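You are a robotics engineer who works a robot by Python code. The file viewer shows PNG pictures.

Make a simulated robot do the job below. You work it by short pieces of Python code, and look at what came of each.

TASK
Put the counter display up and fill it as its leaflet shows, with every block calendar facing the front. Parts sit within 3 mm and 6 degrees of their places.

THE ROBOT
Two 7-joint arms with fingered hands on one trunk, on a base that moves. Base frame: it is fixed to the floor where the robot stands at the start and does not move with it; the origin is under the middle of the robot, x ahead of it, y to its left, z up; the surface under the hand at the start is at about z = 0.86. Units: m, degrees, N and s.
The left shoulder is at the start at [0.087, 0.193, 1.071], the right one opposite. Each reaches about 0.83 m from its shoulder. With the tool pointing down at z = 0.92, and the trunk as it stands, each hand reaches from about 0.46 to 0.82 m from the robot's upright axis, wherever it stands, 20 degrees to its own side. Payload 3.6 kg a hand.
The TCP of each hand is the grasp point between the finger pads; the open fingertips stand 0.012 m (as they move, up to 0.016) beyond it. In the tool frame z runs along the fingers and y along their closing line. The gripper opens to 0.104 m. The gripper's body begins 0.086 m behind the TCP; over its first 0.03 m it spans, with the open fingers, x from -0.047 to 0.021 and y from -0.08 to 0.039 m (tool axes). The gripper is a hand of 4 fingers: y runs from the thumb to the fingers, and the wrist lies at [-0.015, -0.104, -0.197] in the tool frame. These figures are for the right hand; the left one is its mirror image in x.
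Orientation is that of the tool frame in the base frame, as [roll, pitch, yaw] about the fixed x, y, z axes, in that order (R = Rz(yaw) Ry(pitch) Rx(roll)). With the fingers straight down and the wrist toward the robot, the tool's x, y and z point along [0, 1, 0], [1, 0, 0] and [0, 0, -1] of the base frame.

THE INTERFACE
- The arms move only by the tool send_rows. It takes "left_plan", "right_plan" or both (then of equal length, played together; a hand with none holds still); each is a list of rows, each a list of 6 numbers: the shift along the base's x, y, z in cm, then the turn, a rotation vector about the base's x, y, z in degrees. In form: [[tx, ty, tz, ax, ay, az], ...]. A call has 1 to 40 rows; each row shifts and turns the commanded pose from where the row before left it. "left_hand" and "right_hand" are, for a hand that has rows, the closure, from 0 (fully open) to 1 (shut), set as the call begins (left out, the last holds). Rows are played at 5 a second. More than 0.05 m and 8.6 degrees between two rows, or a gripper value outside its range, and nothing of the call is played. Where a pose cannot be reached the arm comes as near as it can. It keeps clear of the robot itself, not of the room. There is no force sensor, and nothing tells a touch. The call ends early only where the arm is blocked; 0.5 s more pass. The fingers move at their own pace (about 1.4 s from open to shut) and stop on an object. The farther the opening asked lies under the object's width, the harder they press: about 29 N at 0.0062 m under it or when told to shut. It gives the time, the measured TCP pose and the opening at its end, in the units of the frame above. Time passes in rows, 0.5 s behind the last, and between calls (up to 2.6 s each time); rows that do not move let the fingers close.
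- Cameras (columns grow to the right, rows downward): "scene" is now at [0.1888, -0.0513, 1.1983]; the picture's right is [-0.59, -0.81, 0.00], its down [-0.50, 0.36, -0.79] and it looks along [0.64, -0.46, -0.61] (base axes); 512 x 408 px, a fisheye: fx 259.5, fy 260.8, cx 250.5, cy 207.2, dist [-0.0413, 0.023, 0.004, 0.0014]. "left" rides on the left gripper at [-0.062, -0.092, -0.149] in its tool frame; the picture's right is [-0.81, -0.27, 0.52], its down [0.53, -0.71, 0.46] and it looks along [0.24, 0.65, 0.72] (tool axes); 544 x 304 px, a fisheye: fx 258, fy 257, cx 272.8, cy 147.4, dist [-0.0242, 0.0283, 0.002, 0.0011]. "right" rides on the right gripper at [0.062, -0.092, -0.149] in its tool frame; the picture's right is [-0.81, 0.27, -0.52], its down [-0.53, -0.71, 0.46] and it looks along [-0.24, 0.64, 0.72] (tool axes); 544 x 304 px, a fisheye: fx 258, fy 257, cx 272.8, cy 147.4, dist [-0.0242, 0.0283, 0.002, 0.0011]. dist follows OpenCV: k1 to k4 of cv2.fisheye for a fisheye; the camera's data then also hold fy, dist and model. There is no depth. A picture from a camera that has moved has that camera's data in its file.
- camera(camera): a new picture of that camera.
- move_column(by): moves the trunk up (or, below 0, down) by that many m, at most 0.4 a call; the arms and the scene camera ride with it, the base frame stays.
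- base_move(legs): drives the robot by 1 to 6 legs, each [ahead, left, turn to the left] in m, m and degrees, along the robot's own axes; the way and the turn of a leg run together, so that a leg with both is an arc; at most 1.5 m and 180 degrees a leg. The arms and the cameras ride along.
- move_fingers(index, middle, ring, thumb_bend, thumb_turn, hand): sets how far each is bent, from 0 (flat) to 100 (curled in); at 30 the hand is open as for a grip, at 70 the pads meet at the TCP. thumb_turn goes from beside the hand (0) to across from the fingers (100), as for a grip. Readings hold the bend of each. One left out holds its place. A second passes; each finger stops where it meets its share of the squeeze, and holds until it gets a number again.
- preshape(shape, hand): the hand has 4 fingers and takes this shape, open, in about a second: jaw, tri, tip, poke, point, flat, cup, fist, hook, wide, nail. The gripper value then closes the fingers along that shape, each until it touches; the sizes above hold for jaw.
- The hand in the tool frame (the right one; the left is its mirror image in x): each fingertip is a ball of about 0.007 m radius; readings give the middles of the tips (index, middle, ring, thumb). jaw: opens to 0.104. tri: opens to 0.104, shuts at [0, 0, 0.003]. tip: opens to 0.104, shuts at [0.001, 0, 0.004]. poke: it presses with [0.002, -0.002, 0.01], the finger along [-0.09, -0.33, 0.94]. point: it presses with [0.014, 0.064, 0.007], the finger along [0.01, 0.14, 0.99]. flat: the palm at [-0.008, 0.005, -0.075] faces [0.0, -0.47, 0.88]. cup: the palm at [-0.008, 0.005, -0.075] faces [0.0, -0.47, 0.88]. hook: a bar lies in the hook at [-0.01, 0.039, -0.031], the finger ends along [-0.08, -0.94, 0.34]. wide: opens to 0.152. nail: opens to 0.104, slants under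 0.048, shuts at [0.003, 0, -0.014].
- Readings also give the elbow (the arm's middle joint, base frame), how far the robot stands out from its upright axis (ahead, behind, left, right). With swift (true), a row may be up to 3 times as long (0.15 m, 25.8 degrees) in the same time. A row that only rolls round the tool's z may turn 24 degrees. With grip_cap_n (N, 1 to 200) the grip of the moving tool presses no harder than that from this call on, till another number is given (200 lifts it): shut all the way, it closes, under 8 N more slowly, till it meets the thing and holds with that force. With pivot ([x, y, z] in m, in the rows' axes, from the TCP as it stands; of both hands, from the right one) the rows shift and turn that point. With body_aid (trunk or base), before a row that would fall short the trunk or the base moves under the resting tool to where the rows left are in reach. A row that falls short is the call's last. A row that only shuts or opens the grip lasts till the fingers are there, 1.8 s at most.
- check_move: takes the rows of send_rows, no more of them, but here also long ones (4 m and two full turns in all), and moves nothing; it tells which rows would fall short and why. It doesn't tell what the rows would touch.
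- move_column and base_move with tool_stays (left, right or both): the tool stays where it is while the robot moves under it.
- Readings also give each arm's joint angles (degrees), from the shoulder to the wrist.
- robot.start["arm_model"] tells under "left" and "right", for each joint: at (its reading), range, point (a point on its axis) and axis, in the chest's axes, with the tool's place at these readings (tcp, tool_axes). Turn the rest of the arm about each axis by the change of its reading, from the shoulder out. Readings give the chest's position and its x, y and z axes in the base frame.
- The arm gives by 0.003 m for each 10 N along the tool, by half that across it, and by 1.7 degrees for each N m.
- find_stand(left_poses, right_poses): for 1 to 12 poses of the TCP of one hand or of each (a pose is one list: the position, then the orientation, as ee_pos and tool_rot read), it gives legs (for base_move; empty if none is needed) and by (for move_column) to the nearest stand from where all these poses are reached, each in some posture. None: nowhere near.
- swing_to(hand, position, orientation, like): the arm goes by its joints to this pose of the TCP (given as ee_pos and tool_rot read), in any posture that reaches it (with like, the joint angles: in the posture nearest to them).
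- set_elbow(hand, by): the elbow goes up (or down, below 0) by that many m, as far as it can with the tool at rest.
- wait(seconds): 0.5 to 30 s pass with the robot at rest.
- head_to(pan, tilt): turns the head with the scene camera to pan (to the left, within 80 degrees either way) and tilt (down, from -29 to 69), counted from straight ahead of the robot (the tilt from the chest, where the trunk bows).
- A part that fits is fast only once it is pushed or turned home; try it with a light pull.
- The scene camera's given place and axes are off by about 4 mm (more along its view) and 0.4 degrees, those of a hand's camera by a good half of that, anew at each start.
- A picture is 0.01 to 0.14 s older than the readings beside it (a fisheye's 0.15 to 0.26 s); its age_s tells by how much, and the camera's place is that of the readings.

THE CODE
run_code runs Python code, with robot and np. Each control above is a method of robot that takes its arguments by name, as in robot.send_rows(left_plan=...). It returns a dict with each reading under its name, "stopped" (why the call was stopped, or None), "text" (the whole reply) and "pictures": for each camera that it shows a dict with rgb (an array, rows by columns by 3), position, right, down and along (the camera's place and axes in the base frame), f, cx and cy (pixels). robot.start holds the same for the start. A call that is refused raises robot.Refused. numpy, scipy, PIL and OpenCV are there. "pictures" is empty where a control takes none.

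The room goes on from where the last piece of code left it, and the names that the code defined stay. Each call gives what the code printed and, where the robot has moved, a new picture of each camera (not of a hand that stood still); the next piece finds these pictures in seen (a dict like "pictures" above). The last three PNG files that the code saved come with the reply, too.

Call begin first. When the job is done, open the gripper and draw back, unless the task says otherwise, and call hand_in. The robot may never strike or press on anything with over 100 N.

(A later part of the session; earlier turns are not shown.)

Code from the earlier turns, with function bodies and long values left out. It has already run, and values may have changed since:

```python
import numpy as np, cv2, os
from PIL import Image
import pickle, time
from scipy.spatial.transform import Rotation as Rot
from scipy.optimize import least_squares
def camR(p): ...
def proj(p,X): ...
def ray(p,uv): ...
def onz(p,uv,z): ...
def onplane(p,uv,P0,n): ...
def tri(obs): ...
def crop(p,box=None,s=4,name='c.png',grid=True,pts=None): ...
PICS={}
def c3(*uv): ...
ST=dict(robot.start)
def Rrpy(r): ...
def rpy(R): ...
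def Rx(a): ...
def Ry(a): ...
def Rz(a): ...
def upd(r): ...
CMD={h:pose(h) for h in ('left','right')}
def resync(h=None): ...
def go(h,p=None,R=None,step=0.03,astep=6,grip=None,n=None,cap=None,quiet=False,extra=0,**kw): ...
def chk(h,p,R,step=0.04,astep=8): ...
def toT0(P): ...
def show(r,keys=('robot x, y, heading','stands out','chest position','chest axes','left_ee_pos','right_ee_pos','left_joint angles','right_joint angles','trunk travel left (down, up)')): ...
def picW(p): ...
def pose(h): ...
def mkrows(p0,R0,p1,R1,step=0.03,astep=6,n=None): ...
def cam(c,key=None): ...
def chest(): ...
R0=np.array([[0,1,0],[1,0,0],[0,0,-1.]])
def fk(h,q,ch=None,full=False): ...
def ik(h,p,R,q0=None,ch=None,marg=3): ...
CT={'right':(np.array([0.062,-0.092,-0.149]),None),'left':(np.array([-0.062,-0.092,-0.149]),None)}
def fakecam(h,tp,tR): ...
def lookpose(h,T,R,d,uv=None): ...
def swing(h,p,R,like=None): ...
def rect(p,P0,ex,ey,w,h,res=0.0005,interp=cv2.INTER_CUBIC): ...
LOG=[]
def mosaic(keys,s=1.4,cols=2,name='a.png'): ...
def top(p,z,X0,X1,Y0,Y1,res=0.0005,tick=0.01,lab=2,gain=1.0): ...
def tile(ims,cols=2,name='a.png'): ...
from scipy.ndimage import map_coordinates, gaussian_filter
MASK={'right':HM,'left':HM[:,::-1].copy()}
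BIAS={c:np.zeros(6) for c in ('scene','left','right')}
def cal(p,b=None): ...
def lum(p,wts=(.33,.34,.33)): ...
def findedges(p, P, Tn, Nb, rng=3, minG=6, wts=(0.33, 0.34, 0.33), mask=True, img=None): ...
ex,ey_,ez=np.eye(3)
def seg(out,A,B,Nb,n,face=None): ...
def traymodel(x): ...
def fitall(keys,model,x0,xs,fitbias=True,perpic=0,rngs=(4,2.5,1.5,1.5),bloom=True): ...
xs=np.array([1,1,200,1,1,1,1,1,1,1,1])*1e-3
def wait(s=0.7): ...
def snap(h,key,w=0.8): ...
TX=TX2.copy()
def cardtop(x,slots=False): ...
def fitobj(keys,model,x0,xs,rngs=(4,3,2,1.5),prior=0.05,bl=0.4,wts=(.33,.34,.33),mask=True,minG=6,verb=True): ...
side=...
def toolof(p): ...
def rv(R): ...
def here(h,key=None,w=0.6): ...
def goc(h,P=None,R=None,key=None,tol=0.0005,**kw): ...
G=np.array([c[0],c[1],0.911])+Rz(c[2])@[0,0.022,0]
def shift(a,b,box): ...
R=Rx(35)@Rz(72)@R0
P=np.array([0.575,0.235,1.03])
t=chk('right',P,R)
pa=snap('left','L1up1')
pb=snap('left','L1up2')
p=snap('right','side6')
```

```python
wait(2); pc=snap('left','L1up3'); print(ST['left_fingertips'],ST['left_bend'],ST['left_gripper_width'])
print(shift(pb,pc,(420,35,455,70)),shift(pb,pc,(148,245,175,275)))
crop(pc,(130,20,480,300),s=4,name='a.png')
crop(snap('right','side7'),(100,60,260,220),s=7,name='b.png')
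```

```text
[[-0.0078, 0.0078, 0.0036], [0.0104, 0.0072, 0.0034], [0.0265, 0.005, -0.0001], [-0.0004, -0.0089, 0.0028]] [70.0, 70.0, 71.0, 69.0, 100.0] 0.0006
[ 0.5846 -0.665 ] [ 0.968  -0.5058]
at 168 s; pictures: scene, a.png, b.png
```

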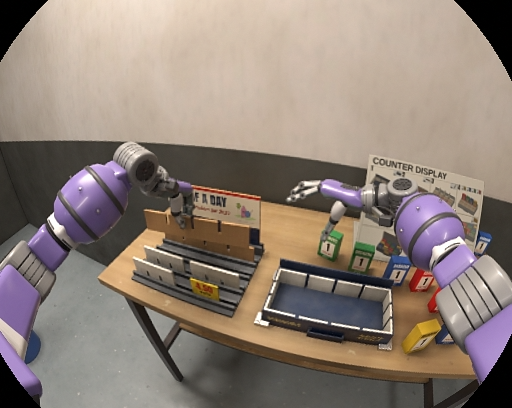

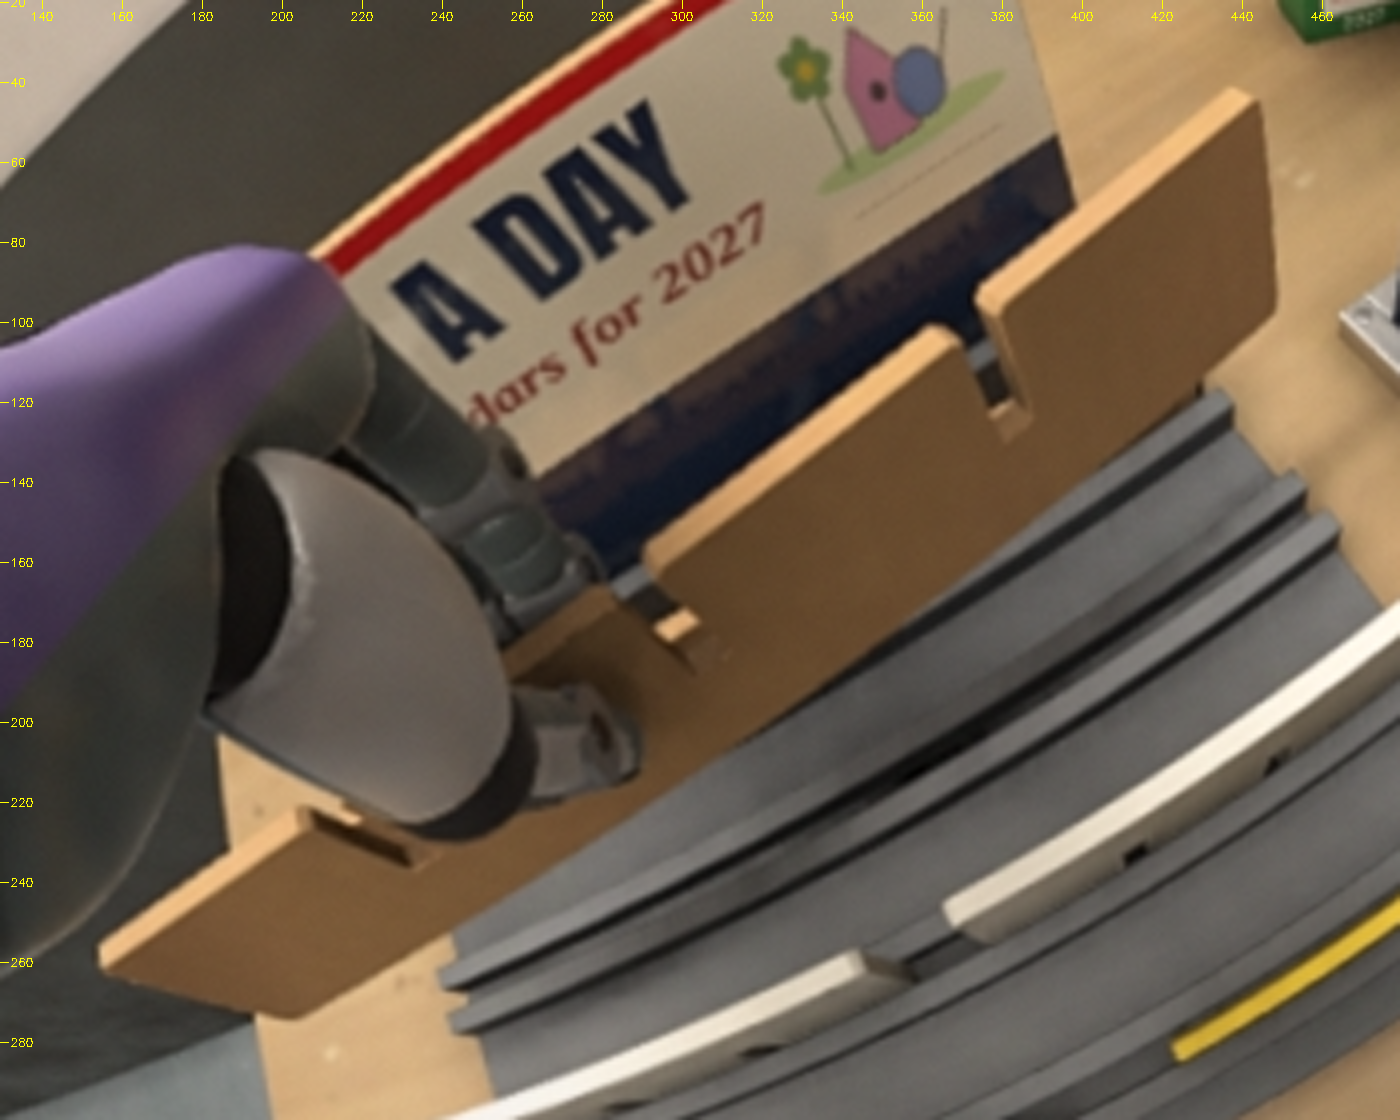

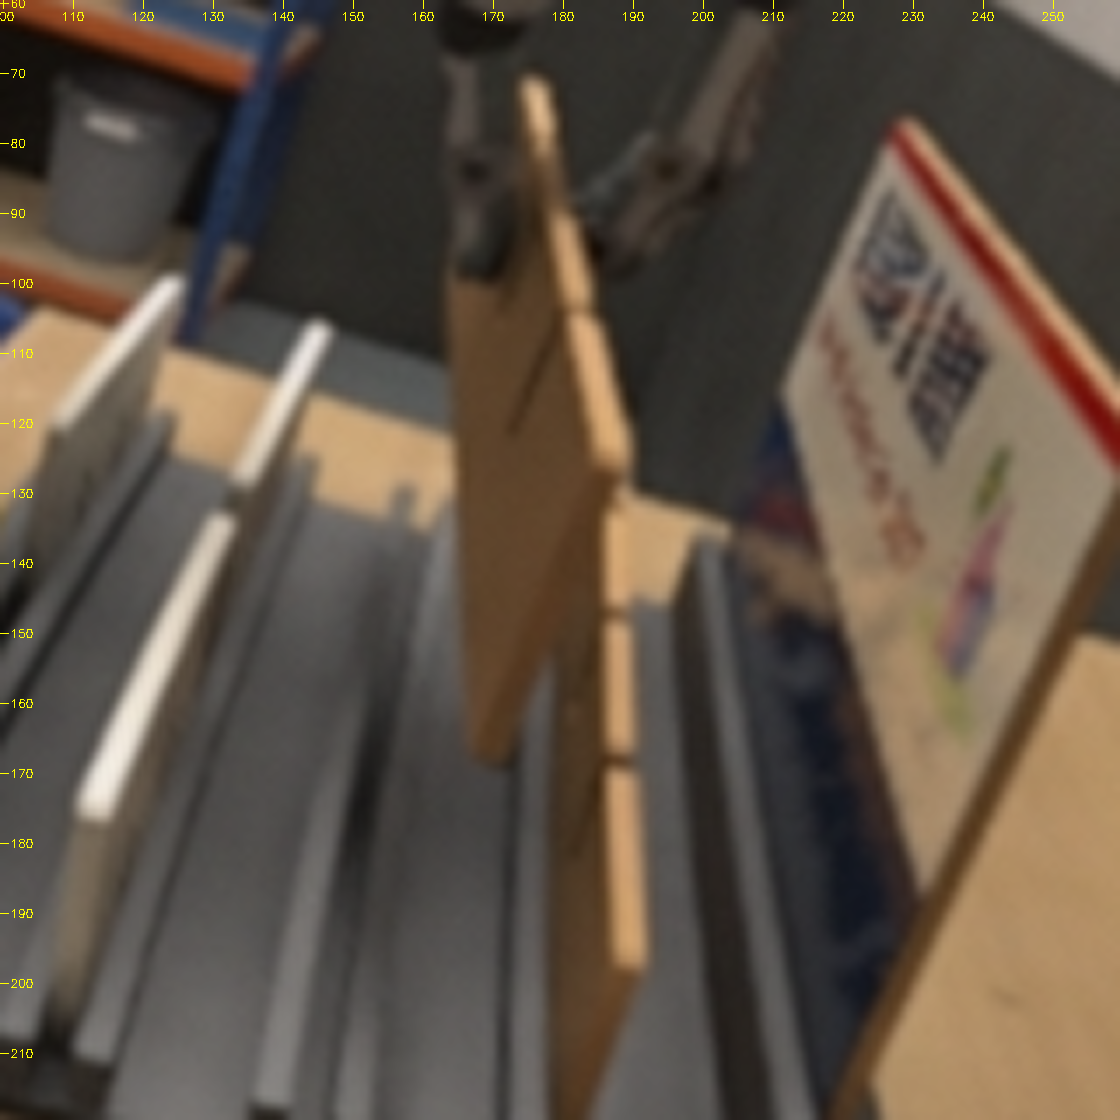

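```python
from scipy.ndimage import spline_filter
def lin(p):
    if '_lin' not in p: p['_lin']=np.stack([spline_filter((p['rgb'][...,c]/255.)**2.2,order=3) for c in range(3)],0)
    return p['_lin']
def handmask(p):
    return p.get('mask',MASK.get(p['cam']))
def edges2(p,P,Tn,rng=2,minG=0.04,Nb=None,mask=True):
    uv=proj(p,P); t=proj(p,P+Tn*1e-3)-uv; tl=np.linalg.norm(t,axis=1); t/=tl[:,None]+1e-12
    n=np.stack([-t[:,1],t[:,0]],1)
    if Nb is not None: n*=np.where(np.sum((proj(p,P+Nb*1e-3)-uv)*n,1)<0,-1,1)[:,None]
    L=lin(p); H,Wd=L.shape[1:]
    ok=(uv[:,0]>4)&(uv[:,0]<Wd-5)&(uv[:,1]>4)&(uv[:,1]<H-5)&(np.hypot(uv[:,0]-p['cx'],uv[:,1]-p['cy'])<282)
    M=handmask(p)
    if mask and M is not None: ok&=M[np.clip(uv[:,1].astype(int),0,H-1),np.clip(uv[:,0].astype(int),0,Wd-1)]==0
    o=np.arange(-rng-1,rng+1.01,0.25); prof=0
    for dt in (-0.8,0,0.8):
        S=uv[:,None,:]+o[None,:,None]*n[:,None,:]+dt*t[:,None,:]
        prof=prof+np.stack([map_coordinates(L[c],[S[...,1],S[...,0]],order=3,mode='nearest',prefilter=False) for c in range(3)],-1)/3
    d=prof[:,4:]-prof[:,:-4]; og=o[2:-2]
    g=np.linalg.norm(d,axis=2)
    if Nb is not None:
        sg=np.sign(d.sum(2)); has=(np.linalg.norm(Nb,axis=1)>0)[:,None]; g=np.where(has,g*sg,g)
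    j=np.argmax(g,1); i=np.arange(len(j)); G=g[i,j]/(np.linalg.norm(prof,axis=2).max(1)+0.02)
    ok&=(j>0)&(j<len(og)-1)&(G>minG); j=np.clip(j,1,len(og)-2)
    den=g[i,j-1]-2*g[i,j]+g[i,j+1]; off=og[j]+0.25*0.5*(g[i,j-1]-g[i,j+1])/np.where(np.abs(den)<1e-12,-1e-12,den)
    idx=np.where(ok)[0]
    return idx,(uv+off[:,None]*n)[idx],n[idx]
_old_findedges=findedges
def findedges(p,P,Tn,Nb,rng=3,minG=6,wts=None,mask=True,img=None):
    idx,uv,n=edges2(p,P,Tn,rng,0.06,Nb,mask); return idx,uv,n,None
for p in PICS.values():
    if 'cam' in p: lin(p)
keys=[k for k in LOG if k[:2] in('cr','cs')]+[f'cl{i}' for i in range(3,12)]+['tr0','tr1','tr2','tr3','tl1','tl2','tl3','tl6','side4']
t0=time.time();TX2,B2,pp=fitall(keys,traymodel,TX,xs,perpic=2,rngs=(3,2,1.5)); print(TX2,B2,time.time()-t0); print(pp.std(0))
```

```text
cr0:157/0.09 cr1:151/0.10 cr2:153/0.12 cr3:123/0.08 cr4:85/0.10 cr5:144/0.12 cr6:151/0.12 cr7:184/0.13 cs0:184/0.18 cs1:184/0.14 cs2:184/0.15 cs3:184/0.17 cl3:108/0.12 cl4:182/0.17 cl5:166/0.09 cl6:153/0.12 cl7:153/0.13 cl8:125/0.09 cl9:85/0.16 cl10:143/0.10 cl11:149/0.12 tr0:146/0.09 tr1:162/0.10 tr2:143/0.10 tr3:124/0.09 tl1:158/0.10 tl2:139/0.09 tl3:121/0.09 tl6:121/0.13 side4:52/0.10
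[0.4532 0.1359 0.6068 0.9085 0.0604 0.1373 0.0042 0.021  0.07   0.0082 0.8645] {'left': array([ 2.5948,  2.2341,  1.4457,  0.0019,  0.0406, -0.0005,  0.1579]), 'right': array([-1.0744, -1.2256, -2.1337, -0.2587, -0.0101, -0.1208,  0.1371]), 'scene': array([-2.2072, -1.0579,  5.5784,  0.0658, -0.2413,  0.1166,  0.1141])} 47.821441411972046
[0.5137 0.5127 0.5161 0.0445 0.0462 0.0468]
at 168 s; pictures: none, as the robot has not moved
```

```python
for c in B2: BIAS[c]=B2[c][:6].copy()
TX=TX2.copy(); BL=0.14
def boxedges(L,H,t,slots=(),up=True,n=16,ch=0.006):
    # rows: point, tangent, bright dir (0: unknown), face1, face2
    out=[]
    def sg(A,B,f1,f2,n,Nb=(0,0,0)):
        A=np.array(A,float);B=np.array(B,float); T=(B-A)/np.linalg.norm(B-A)
        for s in (np.arange(n)+.5)/n:
            P=A+(B-A)*s
            if abs(T[1])>.9 and ((P[2]==0)==up) and any(abs(P[1]-y)<0.009 for y in slots): continue
            out.append(np.r_[P,T,Nb,f1,f2])
    for s in (-1,1):
        sg([s*t/2,-L+.004,0],[s*t/2,L-.004,0],s*ex,ez,n)
        sg([s*t/2,-L+ch+.003,-H],[s*t/2,L-ch-.003,-H],s*ex,-ez,n)
        for e in (-1,1):
            sg([s*t/2,e*L,-0.004],[s*t/2,e*L,-H+ch+.003],s*ex,e*ey_,max(6,int(H/0.007)))
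    for e in (-1,1): sg([-t*.15,e*L,0],[t*.15,e*L,0],ez,e*ey_,2)
    return np.array(out)
def posed(E,x):
    R=Rot.from_rotvec(np.radians([x[3],x[4],0])).as_matrix(); R=Rz(x[5])@R
    return E[:,:3]@R.T+x[:3],[E[:,3*i:3*i+3]@R.T for i in range(1,5)],R
def cardR(x): return Rz(x[5])@Rot.from_rotvec(np.radians([x[3],x[4],0])).as_matrix()
def fitcard(ps,x0,dims,kw={},free=(0,0,0),rngs=(5,3,2,1.5,1.2),prior=0.05,hide=None,verb=True,draw=None):
    x=np.r_[x0[:6],dims].astype(float); sc=np.r_[1e-3,1e-3,1e-3,.3,.5,.3,np.array(free)*1e-3]; z=np.zeros(9)
    for rng in rngs:
        xx=x+z*sc; E=boxedges(*x[6:],**kw); P,(T,N,F1,F2),R=posed(E,xx); 
        def Eof(xx):
            E2=E.copy(); E2[:,:3]*=np.array([xx[8]/x[8],xx[6]/x[6],xx[7]/x[7]]); return E2
        P=posed(Eof(xx),xx)[0]; obs=[]
        for p in ps:
            v=p['position']-P; v/=np.linalg.norm(v,axis=1)[:,None]; d1=np.sum(v*F1,1); d2=np.sum(v*F2,1)
            vis=(d1>0.03)|(d2>0.03)
            # skip end-face edges too close to each other
            if hide is not None: vis&=~hide(p,P)
            ii=np.where(vis)[0]; idx,uv,n=edges2(p,P[ii],T[ii],rng,0.06); obs.append((ii[idx],uv,n))
        def f(z,split=False):
            xx=x+z*sc; P=posed(Eof(xx),xx)[0]
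            r=[np.sum((proj(p,P[idx])-uv)*n,1)/0.25 if len(idx) else np.zeros(0) for p,(idx,uv,n) in zip(ps,obs)]
            return r if split else np.concatenate(r+[z*prior])
        s=least_squares(f,z,loss='cauchy',f_scale=max(1,rng),max_nfev=25); z=s.x
    xx=x+z*sc
    if verb:
        sd=np.sqrt(np.diag(np.linalg.inv(s.jac.T@s.jac+1e-6*np.eye(9))))*sc
        print(' '.join(f'{len(a)}/{np.median(np.abs(a))*0.25*1.48 if len(a) else 0:.2f}' for a in f(z,True)),'sd',np.round(sd[:3]*1000,2),np.round(sd[3:6],2))
    if draw:
        ims=[]; P=posed(Eof(xx),xx)[0]
        for p,(idx,uv,n) in zip(ps,obs):
            u=proj(p,P); lo=np.maximum(u.min(0)-25,0); hi=np.minimum(u.max(0)+25,p['rgb'].shape[1::-1]); s_=min(6,800/(hi-lo).max())
            lo=lo.astype(int); o=crop(p,(*lo,*hi),s=s_,name=None,grid=False)
            for a in proj(p,P[idx]): cv2.circle(o,tuple(int(round(v)) for v in (a-lo+.5)*s_-.5),2,(255,0,255),-1)
            ims.append(o)
        tile(ims,cols=2,name=draw)
    return xx
# tighter hand mask for the nearly shut hand
HM2=np.zeros((304,544),np.uint8)
cv2.fillPoly(HM2,[np.array([(0,100),(80,105),(130,100),(185,76),(215,82),(230,105),(262,125),(285,160),(280,172),(262,186),(282,186),(294,208),(270,224),(250,235),(230,234),(180,205),(165,238),(130,268),(120,304),(0,304)])],1)
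MASK_OPEN=dict(MASK); MASK={'left':HM2,'right':HM2[:,::-1].copy()}
LK=dict(slots=(-0.07,0,0.07),up=True,n=28)
ps=[cal(PICS['L1up3']),cal(PICS['side7'])]
def pnp(p,uv,X,x0):
    def f(z): 
        x=x0+z*np.array([1e-3]*3+[1]*3); return np.r_[(proj(p,np.array(X)@cardR(x).T+x[:3])-uv).ravel(),z*0.02]
    s=least_squares(f,np.zeros(6)); return x0+s.x*np.array([1e-3]*3+[1]*3),s.fun
x0,_=pnp(ps[0],np.array([(444.5,45),(155,261),(448.5,100),(202,275)]),[(-.003,-.14,0),(-.003,.14,0),(-.003,-.139,-.059),(-.003,.139,-.059)],np.array([0.498,0.4965,1.013,0,0,7.]))
print(x0,_)
x=fitcard(ps,x0,(0.14,0.06,0.0055),LK,free=(1,1,1),draw='a.png'); print(x)
x=fitcard(ps[:1],x,x[6:],LK); print(x)
```

```text
[0.4985 0.4951 1.0175 1.3235 4.2188 6.8535] [ 0.0105  0.1206 -1.2659  0.0284 -0.1476  0.0768  1.4477 -0.2304  0.0092 -0.0286  0.0892  0.0265  0.0844 -0.0029]
80/0.22 84/0.78 sd [0.24 0.49 0.36] [0.13 0.34 0.1 ]
[0.4969 0.4927 1.0196 1.4436 3.9754 7.4836 0.1379 0.0576 0.0057]
81/0.13 sd [0.17 0.51 0.17] [0.18 0.1  0.14]
[0.4964 0.4947 1.0201 0.7628 3.8258 6.9542 0.1379 0.0576 0.0057]
at 168 s; pictures: a.png
```

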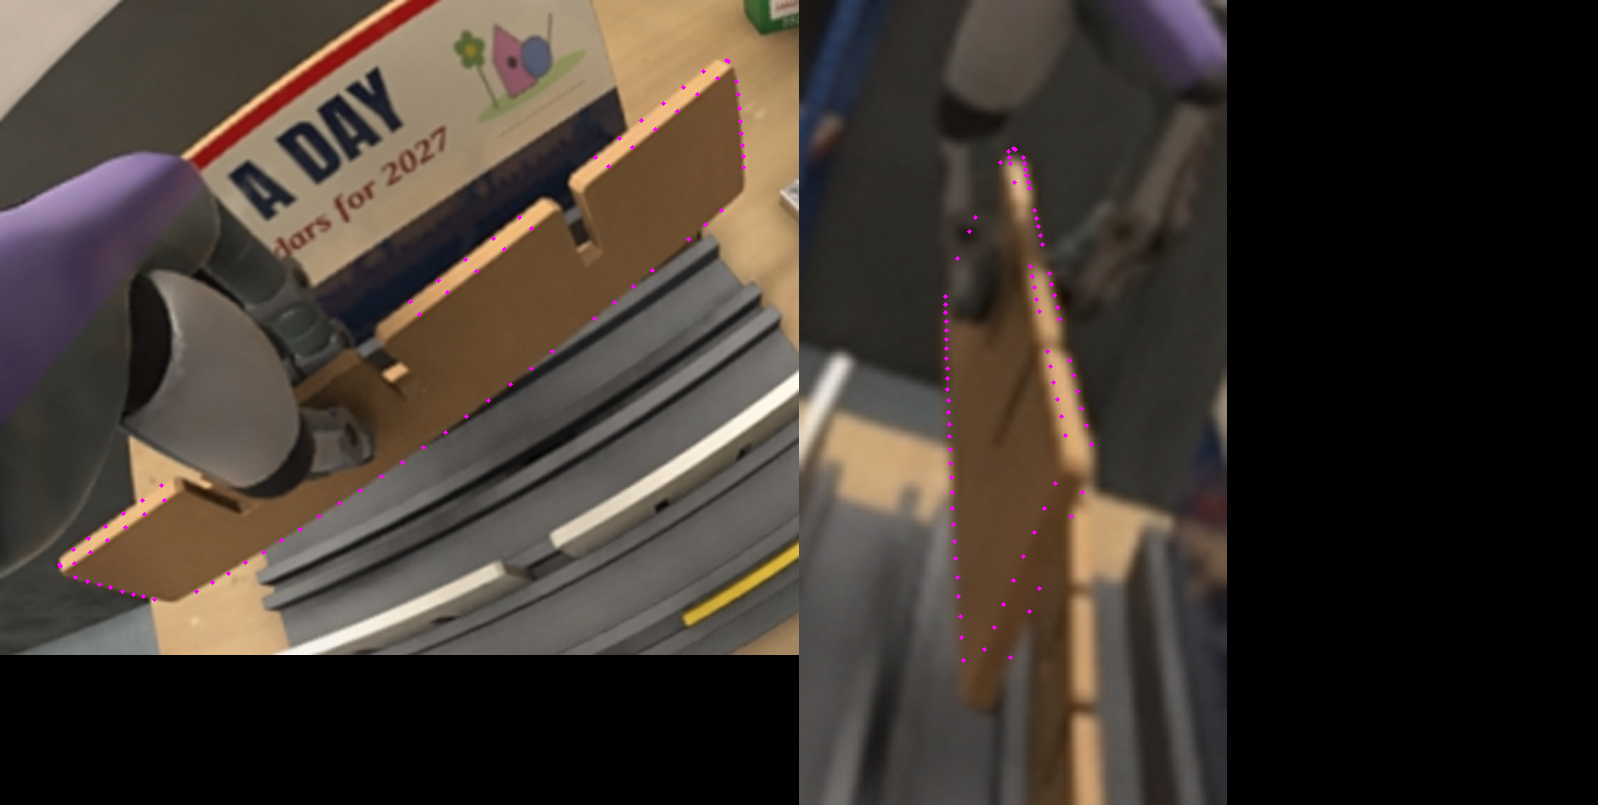

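```python
Robs=Rx(20)@Rz(72)@R0
def obspose(C,R=Robs,h='right'): return np.array(C)-R@CT[h][0]
P=obspose([0.474,-0.17,1.13]); print(P,chk('right',P,Robs))
go('right',[0.56,0.1,1.08],Robs); go('right',P,Robs,grip=0.9)
def trayp(x,y,z): return np.array([TX[0],TX[1],0])+Rz(TX[2])@np.array([x,y,0])+[0,0,z]
def moveheld(h,x,ptgt,Rtgt,**kw):
    # rigid move that brings the held thing from pose x to target
    D=Rtgt@cardR(x).T; cp,cR=CMD[h]
    P=np.array(ptgt)+D@(cp-x[:3]); R=D@cR
    t=chk(h,P,R)
    if not t.startswith('every'): print(t); raise Exception('reach')
    go(h,P,R,**kw)
    e=Rot.from_matrix(Rz(-rpy(Rtgt)[2])@Rtgt).as_rotvec(degrees=True)
    return np.r_[ptgt,e[0],e[1],rpy(Rtgt)[2],x[6:]]
x=fitcard(ps[:1],x,(0.14,0.059,0.0057),LK); print(x)
x=moveheld('left',x,trayp(0.021,0,1.01),Rz(TX[2]),step=0.025)
pl_=snap('left','L1a'); pr_=snap('right','L1b'); psn=snap('scene','L1c')
```

```text
[ 0.5612 -0.0549  1.015 ] every row is in reach
right fingertips at the last pose, as now bent (base frame): [[0.404, -0.405, 1.031], [0.413, -0.419, 1.028], [0.42, -0.435, 1.03], [0.307, -0.459, 0.993]]
right at [0.5586 0.0986 1.08  ] err mm [-1.4 -1.4  0. ] deg [ 0.1 -0.2 -0.1] w 0.1039 t 169.1
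right at [ 0.5597 -0.0538  1.0152] err mm [-1.5  1.1  0.2] deg [ 0.2 -0.2 -0.1] w 0.0103 t 171.0
80/0.13 sd [0.16 0.5  0.15] [0.18 0.09 0.13]
[0.4976 0.4952 1.0185 0.7585 3.4904 6.9481 0.14   0.059  0.0057]
left at [0.4742 0.1575 0.9912] err mm [-1.5 -1.7 -1.1] deg [ 0.2 -0.4 -0.1] w 0.0009 t 174.5
at 177 s; pictures: scene, right, left
```

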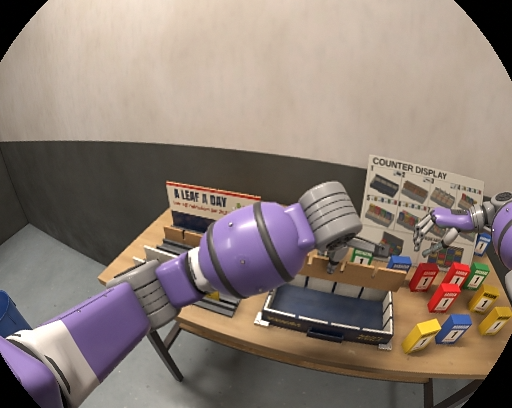

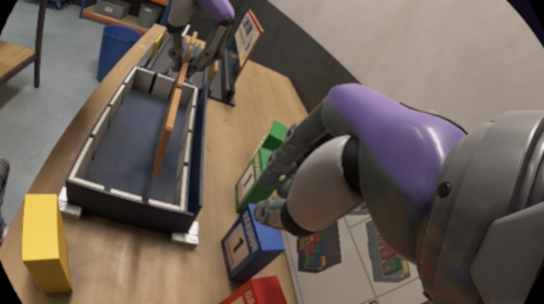

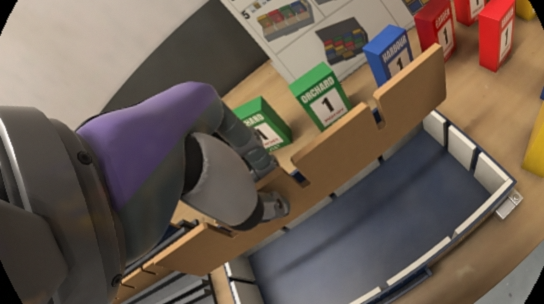

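```python
def boxcorners(x):
    L,H,t=x[6:9]; c=np.array([[a*t/2,b*L,-k*H] for a in(-1,1) for b in (-1,1) for k in (0,1)])
    return c@cardR(x).T+x[:3]
def boxmask(p,x,grow=3):
    c=boxcorners(x); pts=np.vstack([c[i]+(c[j]-c[i])*s for i in range(8) for j in range(i+1,8) if bin(i^j).count('1')==1 for s in np.linspace(0,1,13)])
    L,H,t=x[6:9]; m=np.zeros(p['rgb'].shape[:2],np.uint8)
    ys=np.linspace(-L,L,9)
    for y0,y1 in zip(ys[:-1],ys[1:]):
        c=np.array([[a*t/2,b,-k*H] for a in(-1,1) for b in (y0,y1) for k in (0,.5,1)])@cardR(x).T+x[:3]
        cv2.fillConvexPoly(m,cv2.convexHull(np.round(proj(p,c)).astype(np.int32)),1)
    return cv2.dilate(m,np.ones((2*grow+1,2*grow+1),np.uint8)) if grow else m
def register(p0,occ=(),model=None,rngs=(3,2,1.5),verb=True):
    p0=PICS[p0] if isinstance(p0,str) else p0; lin(p0)
    P,T,N,F=traymodel(TX) if model is None else model
    b0=BIAS[p0['cam']]; z=np.zeros(6); sc=np.array([1,1,1,.1,.1,.1])
    p=cal(p0); M=handmask(p); M=np.zeros(p['rgb'].shape[:2],np.uint8) if M is None else M.copy()
    for x in occ: M|=boxmask(p,x)
    for rng in rngs:
        p=cal(p0,b0+z*sc); p['mask']=M
        idx,uv,n=edges2(p,P,T,rng,0.1,N)
        v=p['position']-P[idx]; v/=np.linalg.norm(v,axis=1)[:,None]; g=np.sum(v*F[idx],1)>0.3; idx,uv,n=idx[g],uv[g],n[g]
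        f=lambda z: np.r_[(np.sum((proj(cal(p0,b0+z*sc),P[idx])-uv)*n,1)-BL)/0.25,z*1.0]
        s=least_squares(f,z,loss='cauchy',f_scale=max(1,rng)); z=s.x
    if verb: print('reg',p0['cam'],len(idx),'res %.2f'%(np.median(np.abs(s.fun[:-6]))*.37),np.round(z*sc,2))
    return cal(p0,b0+z*sc)
def intray(P): return (np.atleast_2d(P)-[TX[0],TX[1],0])@Rz(TX[2])
def report(x):
    L,H,t=x[6:9]; c=np.array([[0,-L,-H],[0,L,-H],[0,-L,0],[0,L,0]])@cardR(x).T+x[:3]
    c=np.round(intray(c)*1000,1); print('bottom',c[0],c[1],'top',c[2],c[3],'ang',np.round([x[3],x[4],x[5]-TX[2]],2),'dims',np.round(x[6:]*1000,1))
qa=register('L1a',[x]); qb=register('L1b',[x])
xa=fitcard([qa],x,x[6:],LK); report(xa)
xb=fitcard([qa,qb],xa,x[6:],LK,free=(1,1,1),draw='a.png'); report(xb)
```

```text
reg left 84 res 0.12 [ 0.6  -0.25  0.24  0.03  0.    0.01]
reg right 158 res 0.16 [ 0.7  -0.34  0.35 -0.08  0.03 -0.02]
77/0.12 sd [0.17 0.55 0.18] [0.18 0.1  0.14]
bottom [  23.1 -138.9  948.9] [ 19.5 141.  952.2] top [  22.4 -139.7 1007.9] [  18.8  140.3 1011.2] ang [ 0.69 -0.71  0.74] dims [140.   59.    5.7]
78/0.13 63/0.17 sd [0.07 0.23 0.1 ] [0.06 0.14 0.04]
bottom [  24.  -139.8  947.7] [ 19.8 141.7 951.6] top [  23.3 -140.6 1006.8] [  19.2  140.9 1010.7] ang [ 0.79 -0.61  0.83] dims [140.8  59.1   5.8]
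at 177 s; pictures: a.png
```

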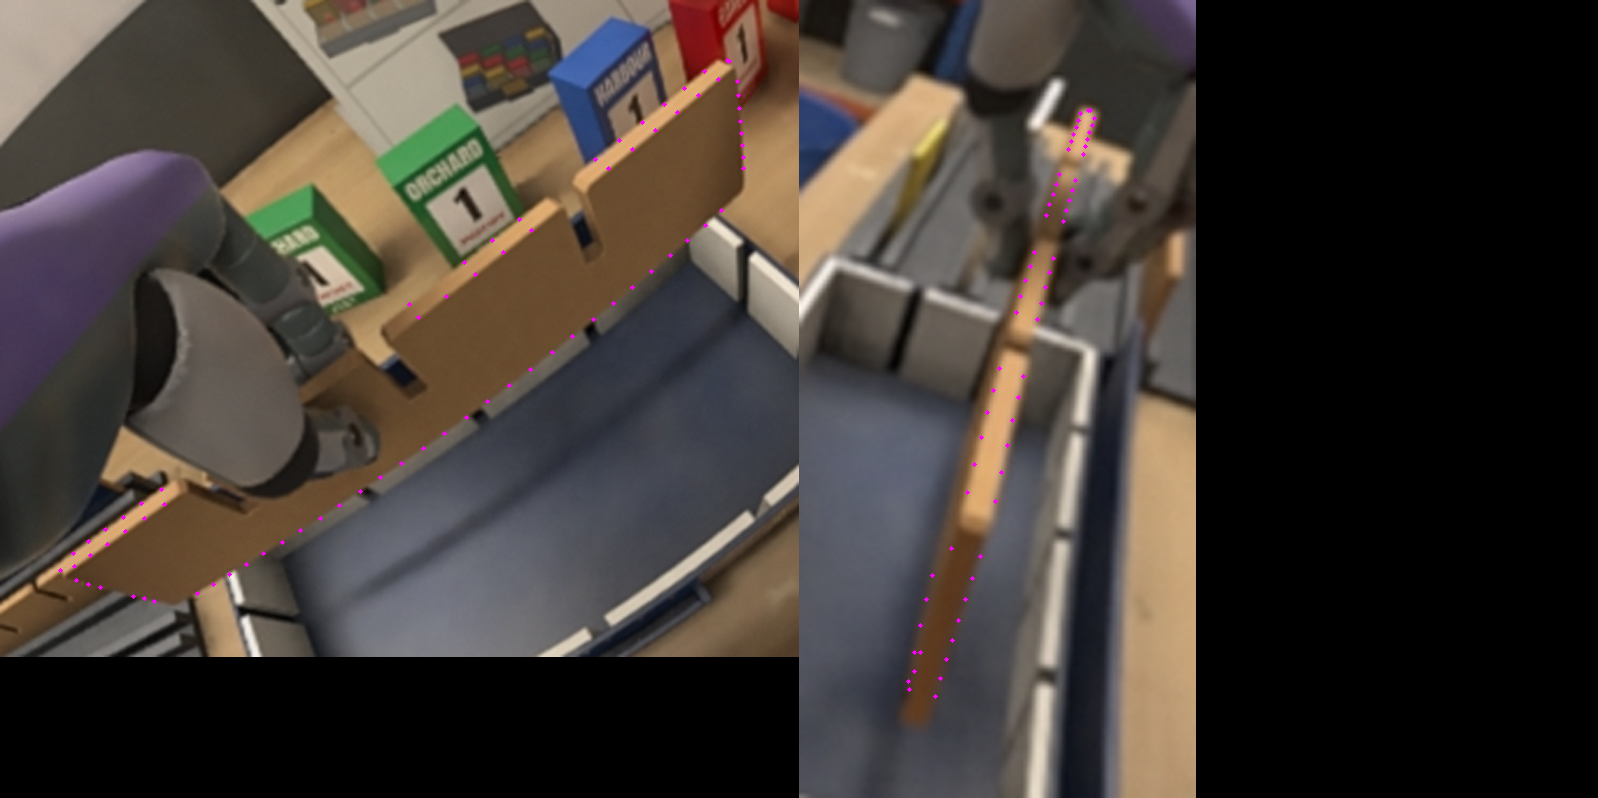

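```python
def measure(x,kw,cams=('left','right'),occ=(),draw='a.png',free=(0,0,0),hide=None,w=0.7,rngs=(3,2,1.5,1.2)):
    wait(w); qs=[]
    for c in cams:
        p=snap(c,'m_'+c,0); qs.append(register(p,[x]+list(occ)))
    xn=fitcard(qs,x,x[6:],kw,free=free,draw=draw,hide=hide,rngs=rngs); report(xn); return xn
x=xb.copy(); x[6:]=[0.1405,0.0595,0.0058]
x=moveheld('left',x,trayp(0.021,0,0.9085+0.0595+0.005),Rz(TX[2]),step=0.012)
x=measure(x,LK)
x=moveheld('left',x,trayp(0.021,0,0.9085+0.0595+0.003),Rz(TX[2]),step=0.012)
x=measure(x,LK)
```

```text
left at [0.4747 0.1582 0.9539] err mm [-0.9 -0.7 -2.3] deg [-0.1 -0.2 -0.3] w 0.0009 t 178.0
reg left 57 res 0.17 [ 0.4   0.44 -0.22 -0.02  0.04  0.01]
reg right 147 res 0.17 [ 0.97 -0.39  0.44 -0.1  -0.   -0.03]
80/0.15 60/0.23 sd [0.08 0.17 0.11] [0.06 0.07 0.04]
bottom [  21.9 -140.6  913.3] [ 21.9 140.4 911.3] top [  21.7 -140.2  972.8] [ 21.6 140.8 970.8] ang [-0.4  -0.21  0.  ] dims [140.5  59.5   5.8]
left at [0.4748 0.1584 0.9541] err mm [-0.1 -0.3 -1.5] deg [-0.2 -0.3 -0.1] w 0.0009 t 179.1
reg left 57 res 0.12 [-0.51 -0.73 -0.18  0.03 -0.01 -0.01]
reg right 145 res 0.16 [ 0.82 -0.37  0.46 -0.1   0.01 -0.02]
81/0.15 62/0.16 sd [0.06 0.2  0.09] [0.05 0.07 0.03]
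bottom [  20.8 -140.4  911.9] [ 20.8 140.6 912.5] top [  20.8 -140.5  971.4] [ 20.7 140.5 972. ] ang [ 0.11 -0.03  0.01] dims [140.5  59.5   5.8]
at 180 s; pictures: scene, left, a.png
```

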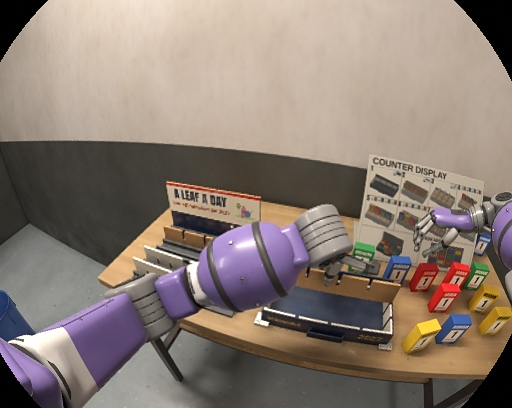

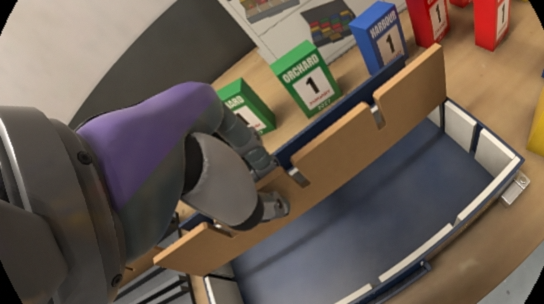

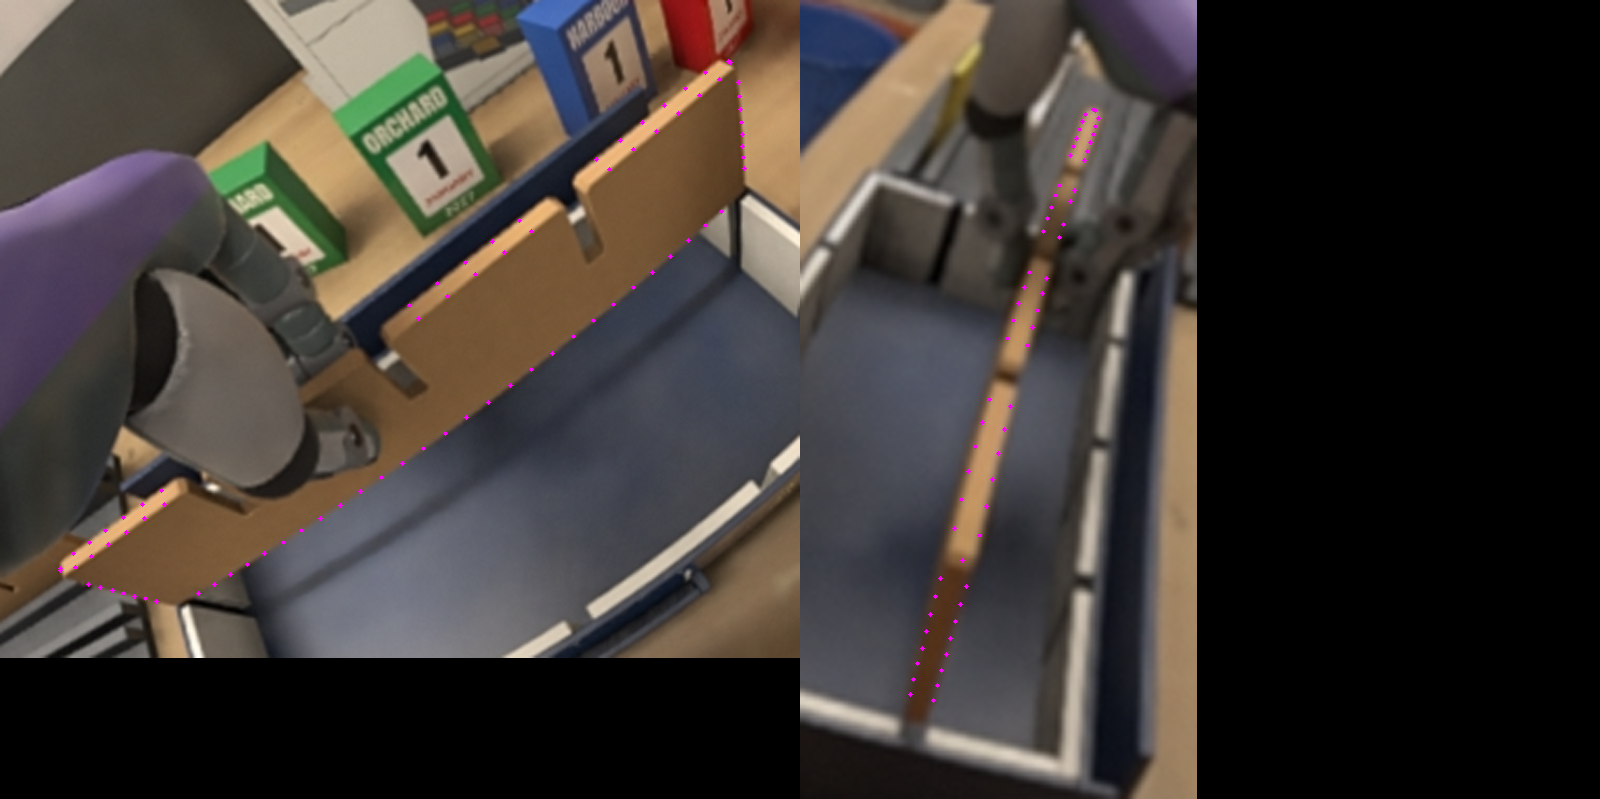

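```python
def down(h,x,dz,step=0.003):
    go(h,CMD[h][0]+[0,0,-dz],step=step); x=x.copy(); x[2]-=dz; return x
x=down('left',x,0.012); x=measure(x,LK)
```

```text
left at [0.4728 0.1575 0.942 ] err mm [-2.  -1.3 -1.6] deg [-0.2 -0.3  0. ] w 0.0009 t 181.0
reg left 57 res 0.17 [-1.31 -0.93  0.87  0.04  0.05 -0.02]
reg right 146 res 0.18 [ 0.81 -0.46  0.52 -0.1   0.   -0.03]
81/0.15 61/0.15 sd [0.06 0.17 0.09] [0.05 0.07 0.03]
bottom [  20.6 -141.3  901.7] [ 21.4 139.7 898.8] top [  20.6 -140.7  961.2] [ 21.4 140.3 958.3] ang [-0.6  -0.01 -0.16] dims [140.5  59.5   5.8]
at 182 s; pictures: scene, left, a.png
```

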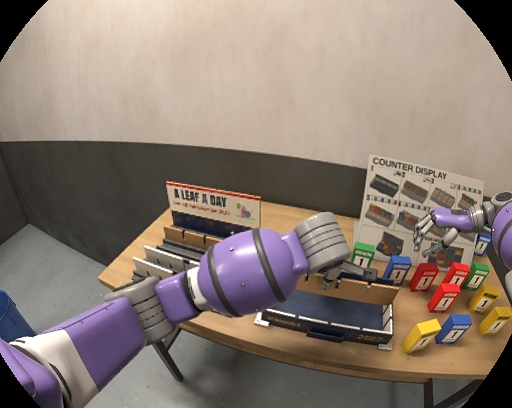

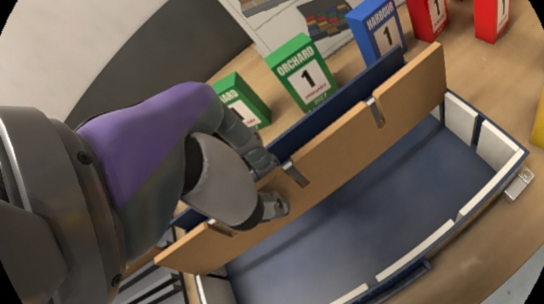

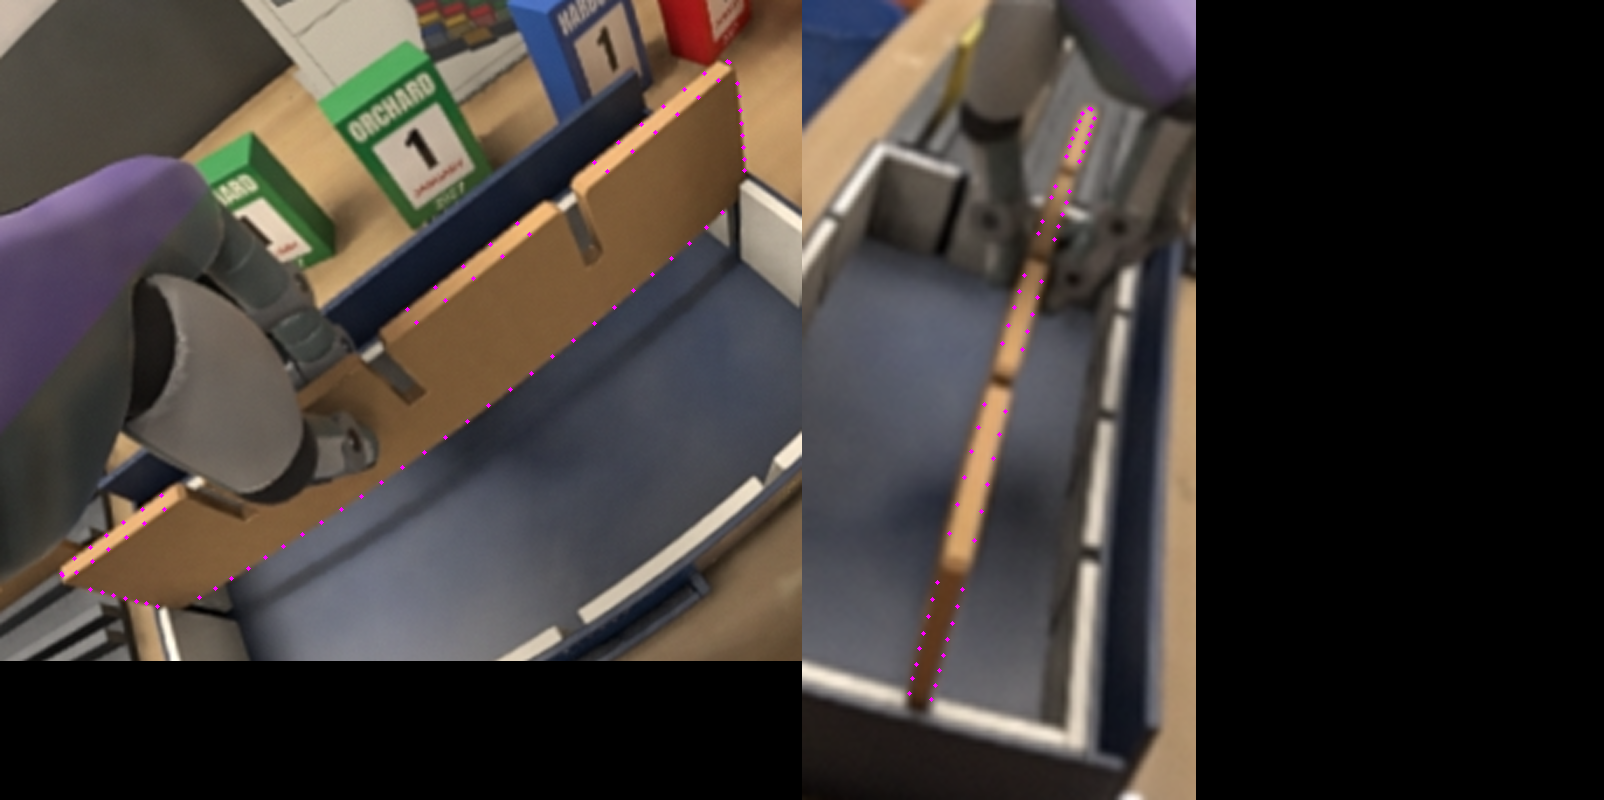

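```python
x=moveheld('left',x,trayp(0.021,0,0.943),Rz(TX[2]),step=0.004); x=measure(x,LK,draw=None)
x=moveheld('left',x,trayp(0.021,0,0.9265),Rz(TX[2]),step=0.004); x=measure(x,LK)
```

```text
left at [0.4745 0.158  0.9249] err mm [-0.3 -1.  -2.2] deg [-0.4 -0.2 -0.2] w 0.0009 t 183.2
reg left 88 res 0.15 [ 0.06 -1.05  0.12 -0.21  0.02  0.02]
reg right 145 res 0.19 [ 1.05  0.06  0.38 -0.05 -0.   -0.02]
77/0.14 60/0.15 sd [0.06 0.21 0.08] [0.05 0.06 0.03]
bottom [  20.4 -140.7  883.5] [ 20.4 140.3 883. ] top [  20.7 -140.6  943. ] [ 20.6 140.4 942.5] ang [-0.1   0.22  0.02] dims [140.5  59.5   5.8]
left at [0.474  0.1587 0.9113] err mm [-1.3 -0.4  0.4] deg [-0.3 -0.5 -0.2] w 0.001 t 185.1
reg left 93 res 0.19 [ 0.31 -1.16 -0.22 -0.09  0.08  0.03]
reg right 139 res 0.17 [ 0.9   0.11 -0.05 -0.08  0.   -0.01]
78/0.13 52/0.16 sd [0.07 0.15 0.09] [0.05 0.07 0.04]
bottom [  20.7 -138.8  866.6] [ 21.7 142.2 870.5] top [  20.7 -139.6  926.1] [ 21.7 141.4 930. ] ang [ 0.79  0.03 -0.2 ] dims [140.5  59.5   5.8]
at 186 s; pictures: scene, left, a.png
```

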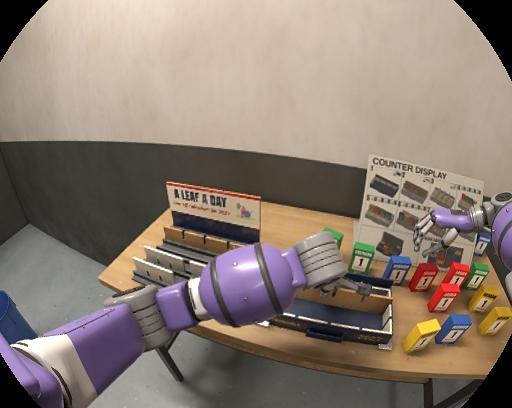

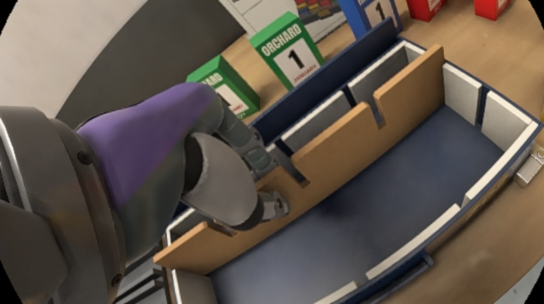

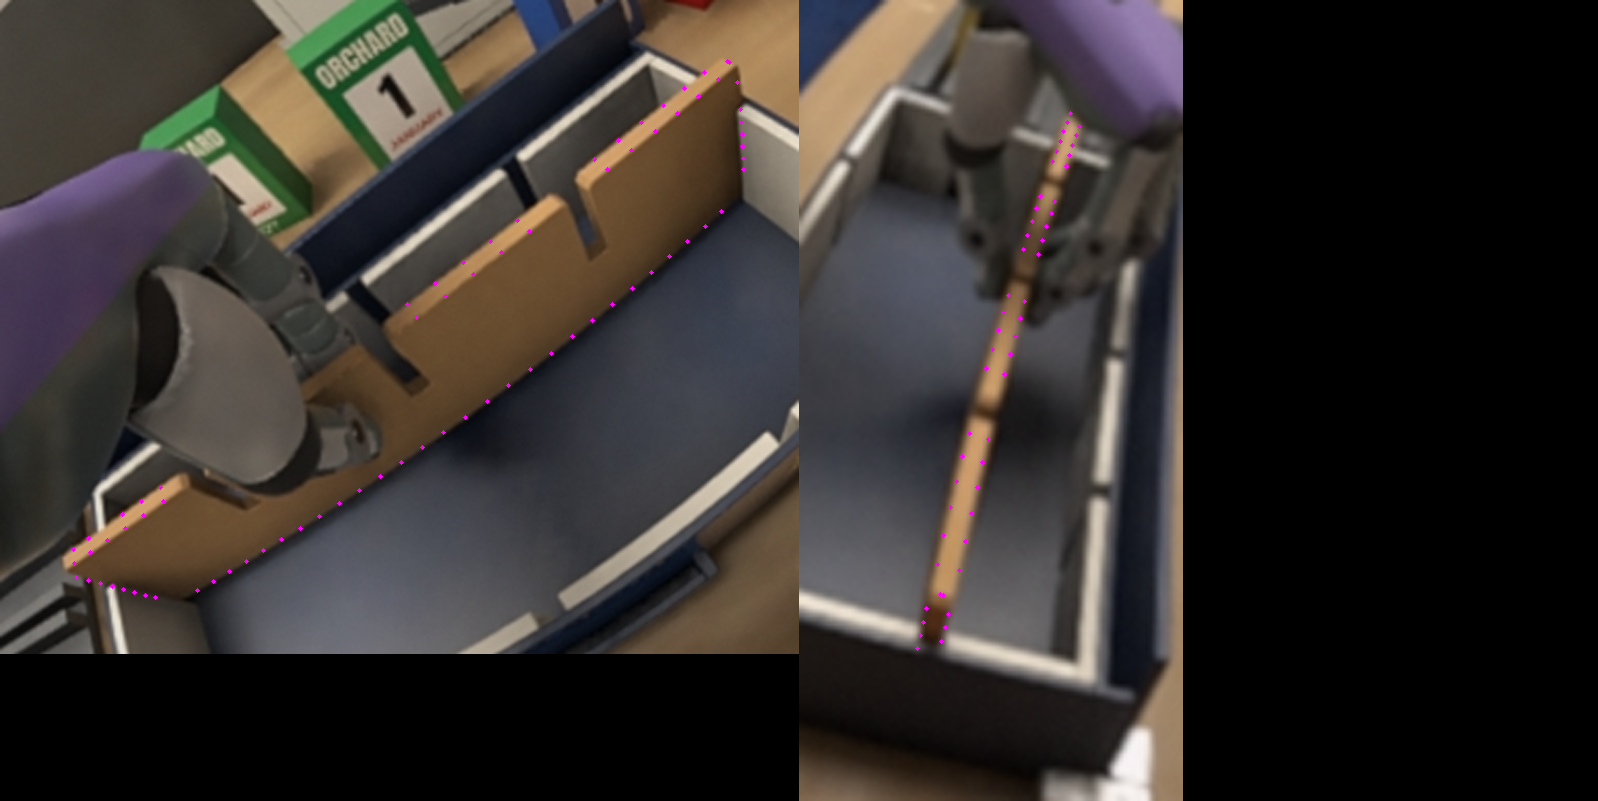

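```python
go('left',CMD['left'][0]+[0,-0.001,-0.003],step=0.002); x[2]-=0.003; x=measure(x,LK,draw=None)
go('left',grip=0.84,extra=3); x=measure(x,LK)
```

```text
left at [0.4718 0.1577 0.9064] err mm [-3.4 -0.5 -1.5] deg [-0.  -0.4 -0.1] w 0.001 t 186.6
reg left 92 res 0.19 [ 0.25  0.19 -0.08 -0.15  0.04  0.05]
reg right 135 res 0.16 [ 0.92  0.07  0.08 -0.07 -0.01 -0.  ]
77/0.16 52/0.21 sd [0.09 0.17 0.11] [0.07 0.07 0.05]
bottom [  20.6 -139.3  863.7] [ 20.6 141.7 866.9] top [  20.3 -140.   923.2] [ 20.3 141.  926.4] ang [ 0.65 -0.28  0.01] dims [140.5  59.5   5.8]
left at [0.4719 0.1573 0.9068] err mm [-3.4 -0.9 -1.1] deg [-0.3 -0.3 -0.2] w 0.0159 t 189.0
reg left 94 res 0.20 [ 0.12  0.18  0.03 -0.15  0.06  0.04]
reg right 139 res 0.17 [ 0.89  0.21 -0.   -0.05  0.01 -0.02]
79/0.20 51/0.19 sd [0.08 0.17 0.11] [0.07 0.09 0.05]
bottom [  21.9 -139.5  863.1] [ 21.5 141.5 863.3] top [  21.6 -139.5  922.6] [ 21.2 141.5 922.8] ang [ 0.04 -0.32  0.07] dims [140.5  59.5   5.8]
at 190 s; pictures: scene, left, a.png
```

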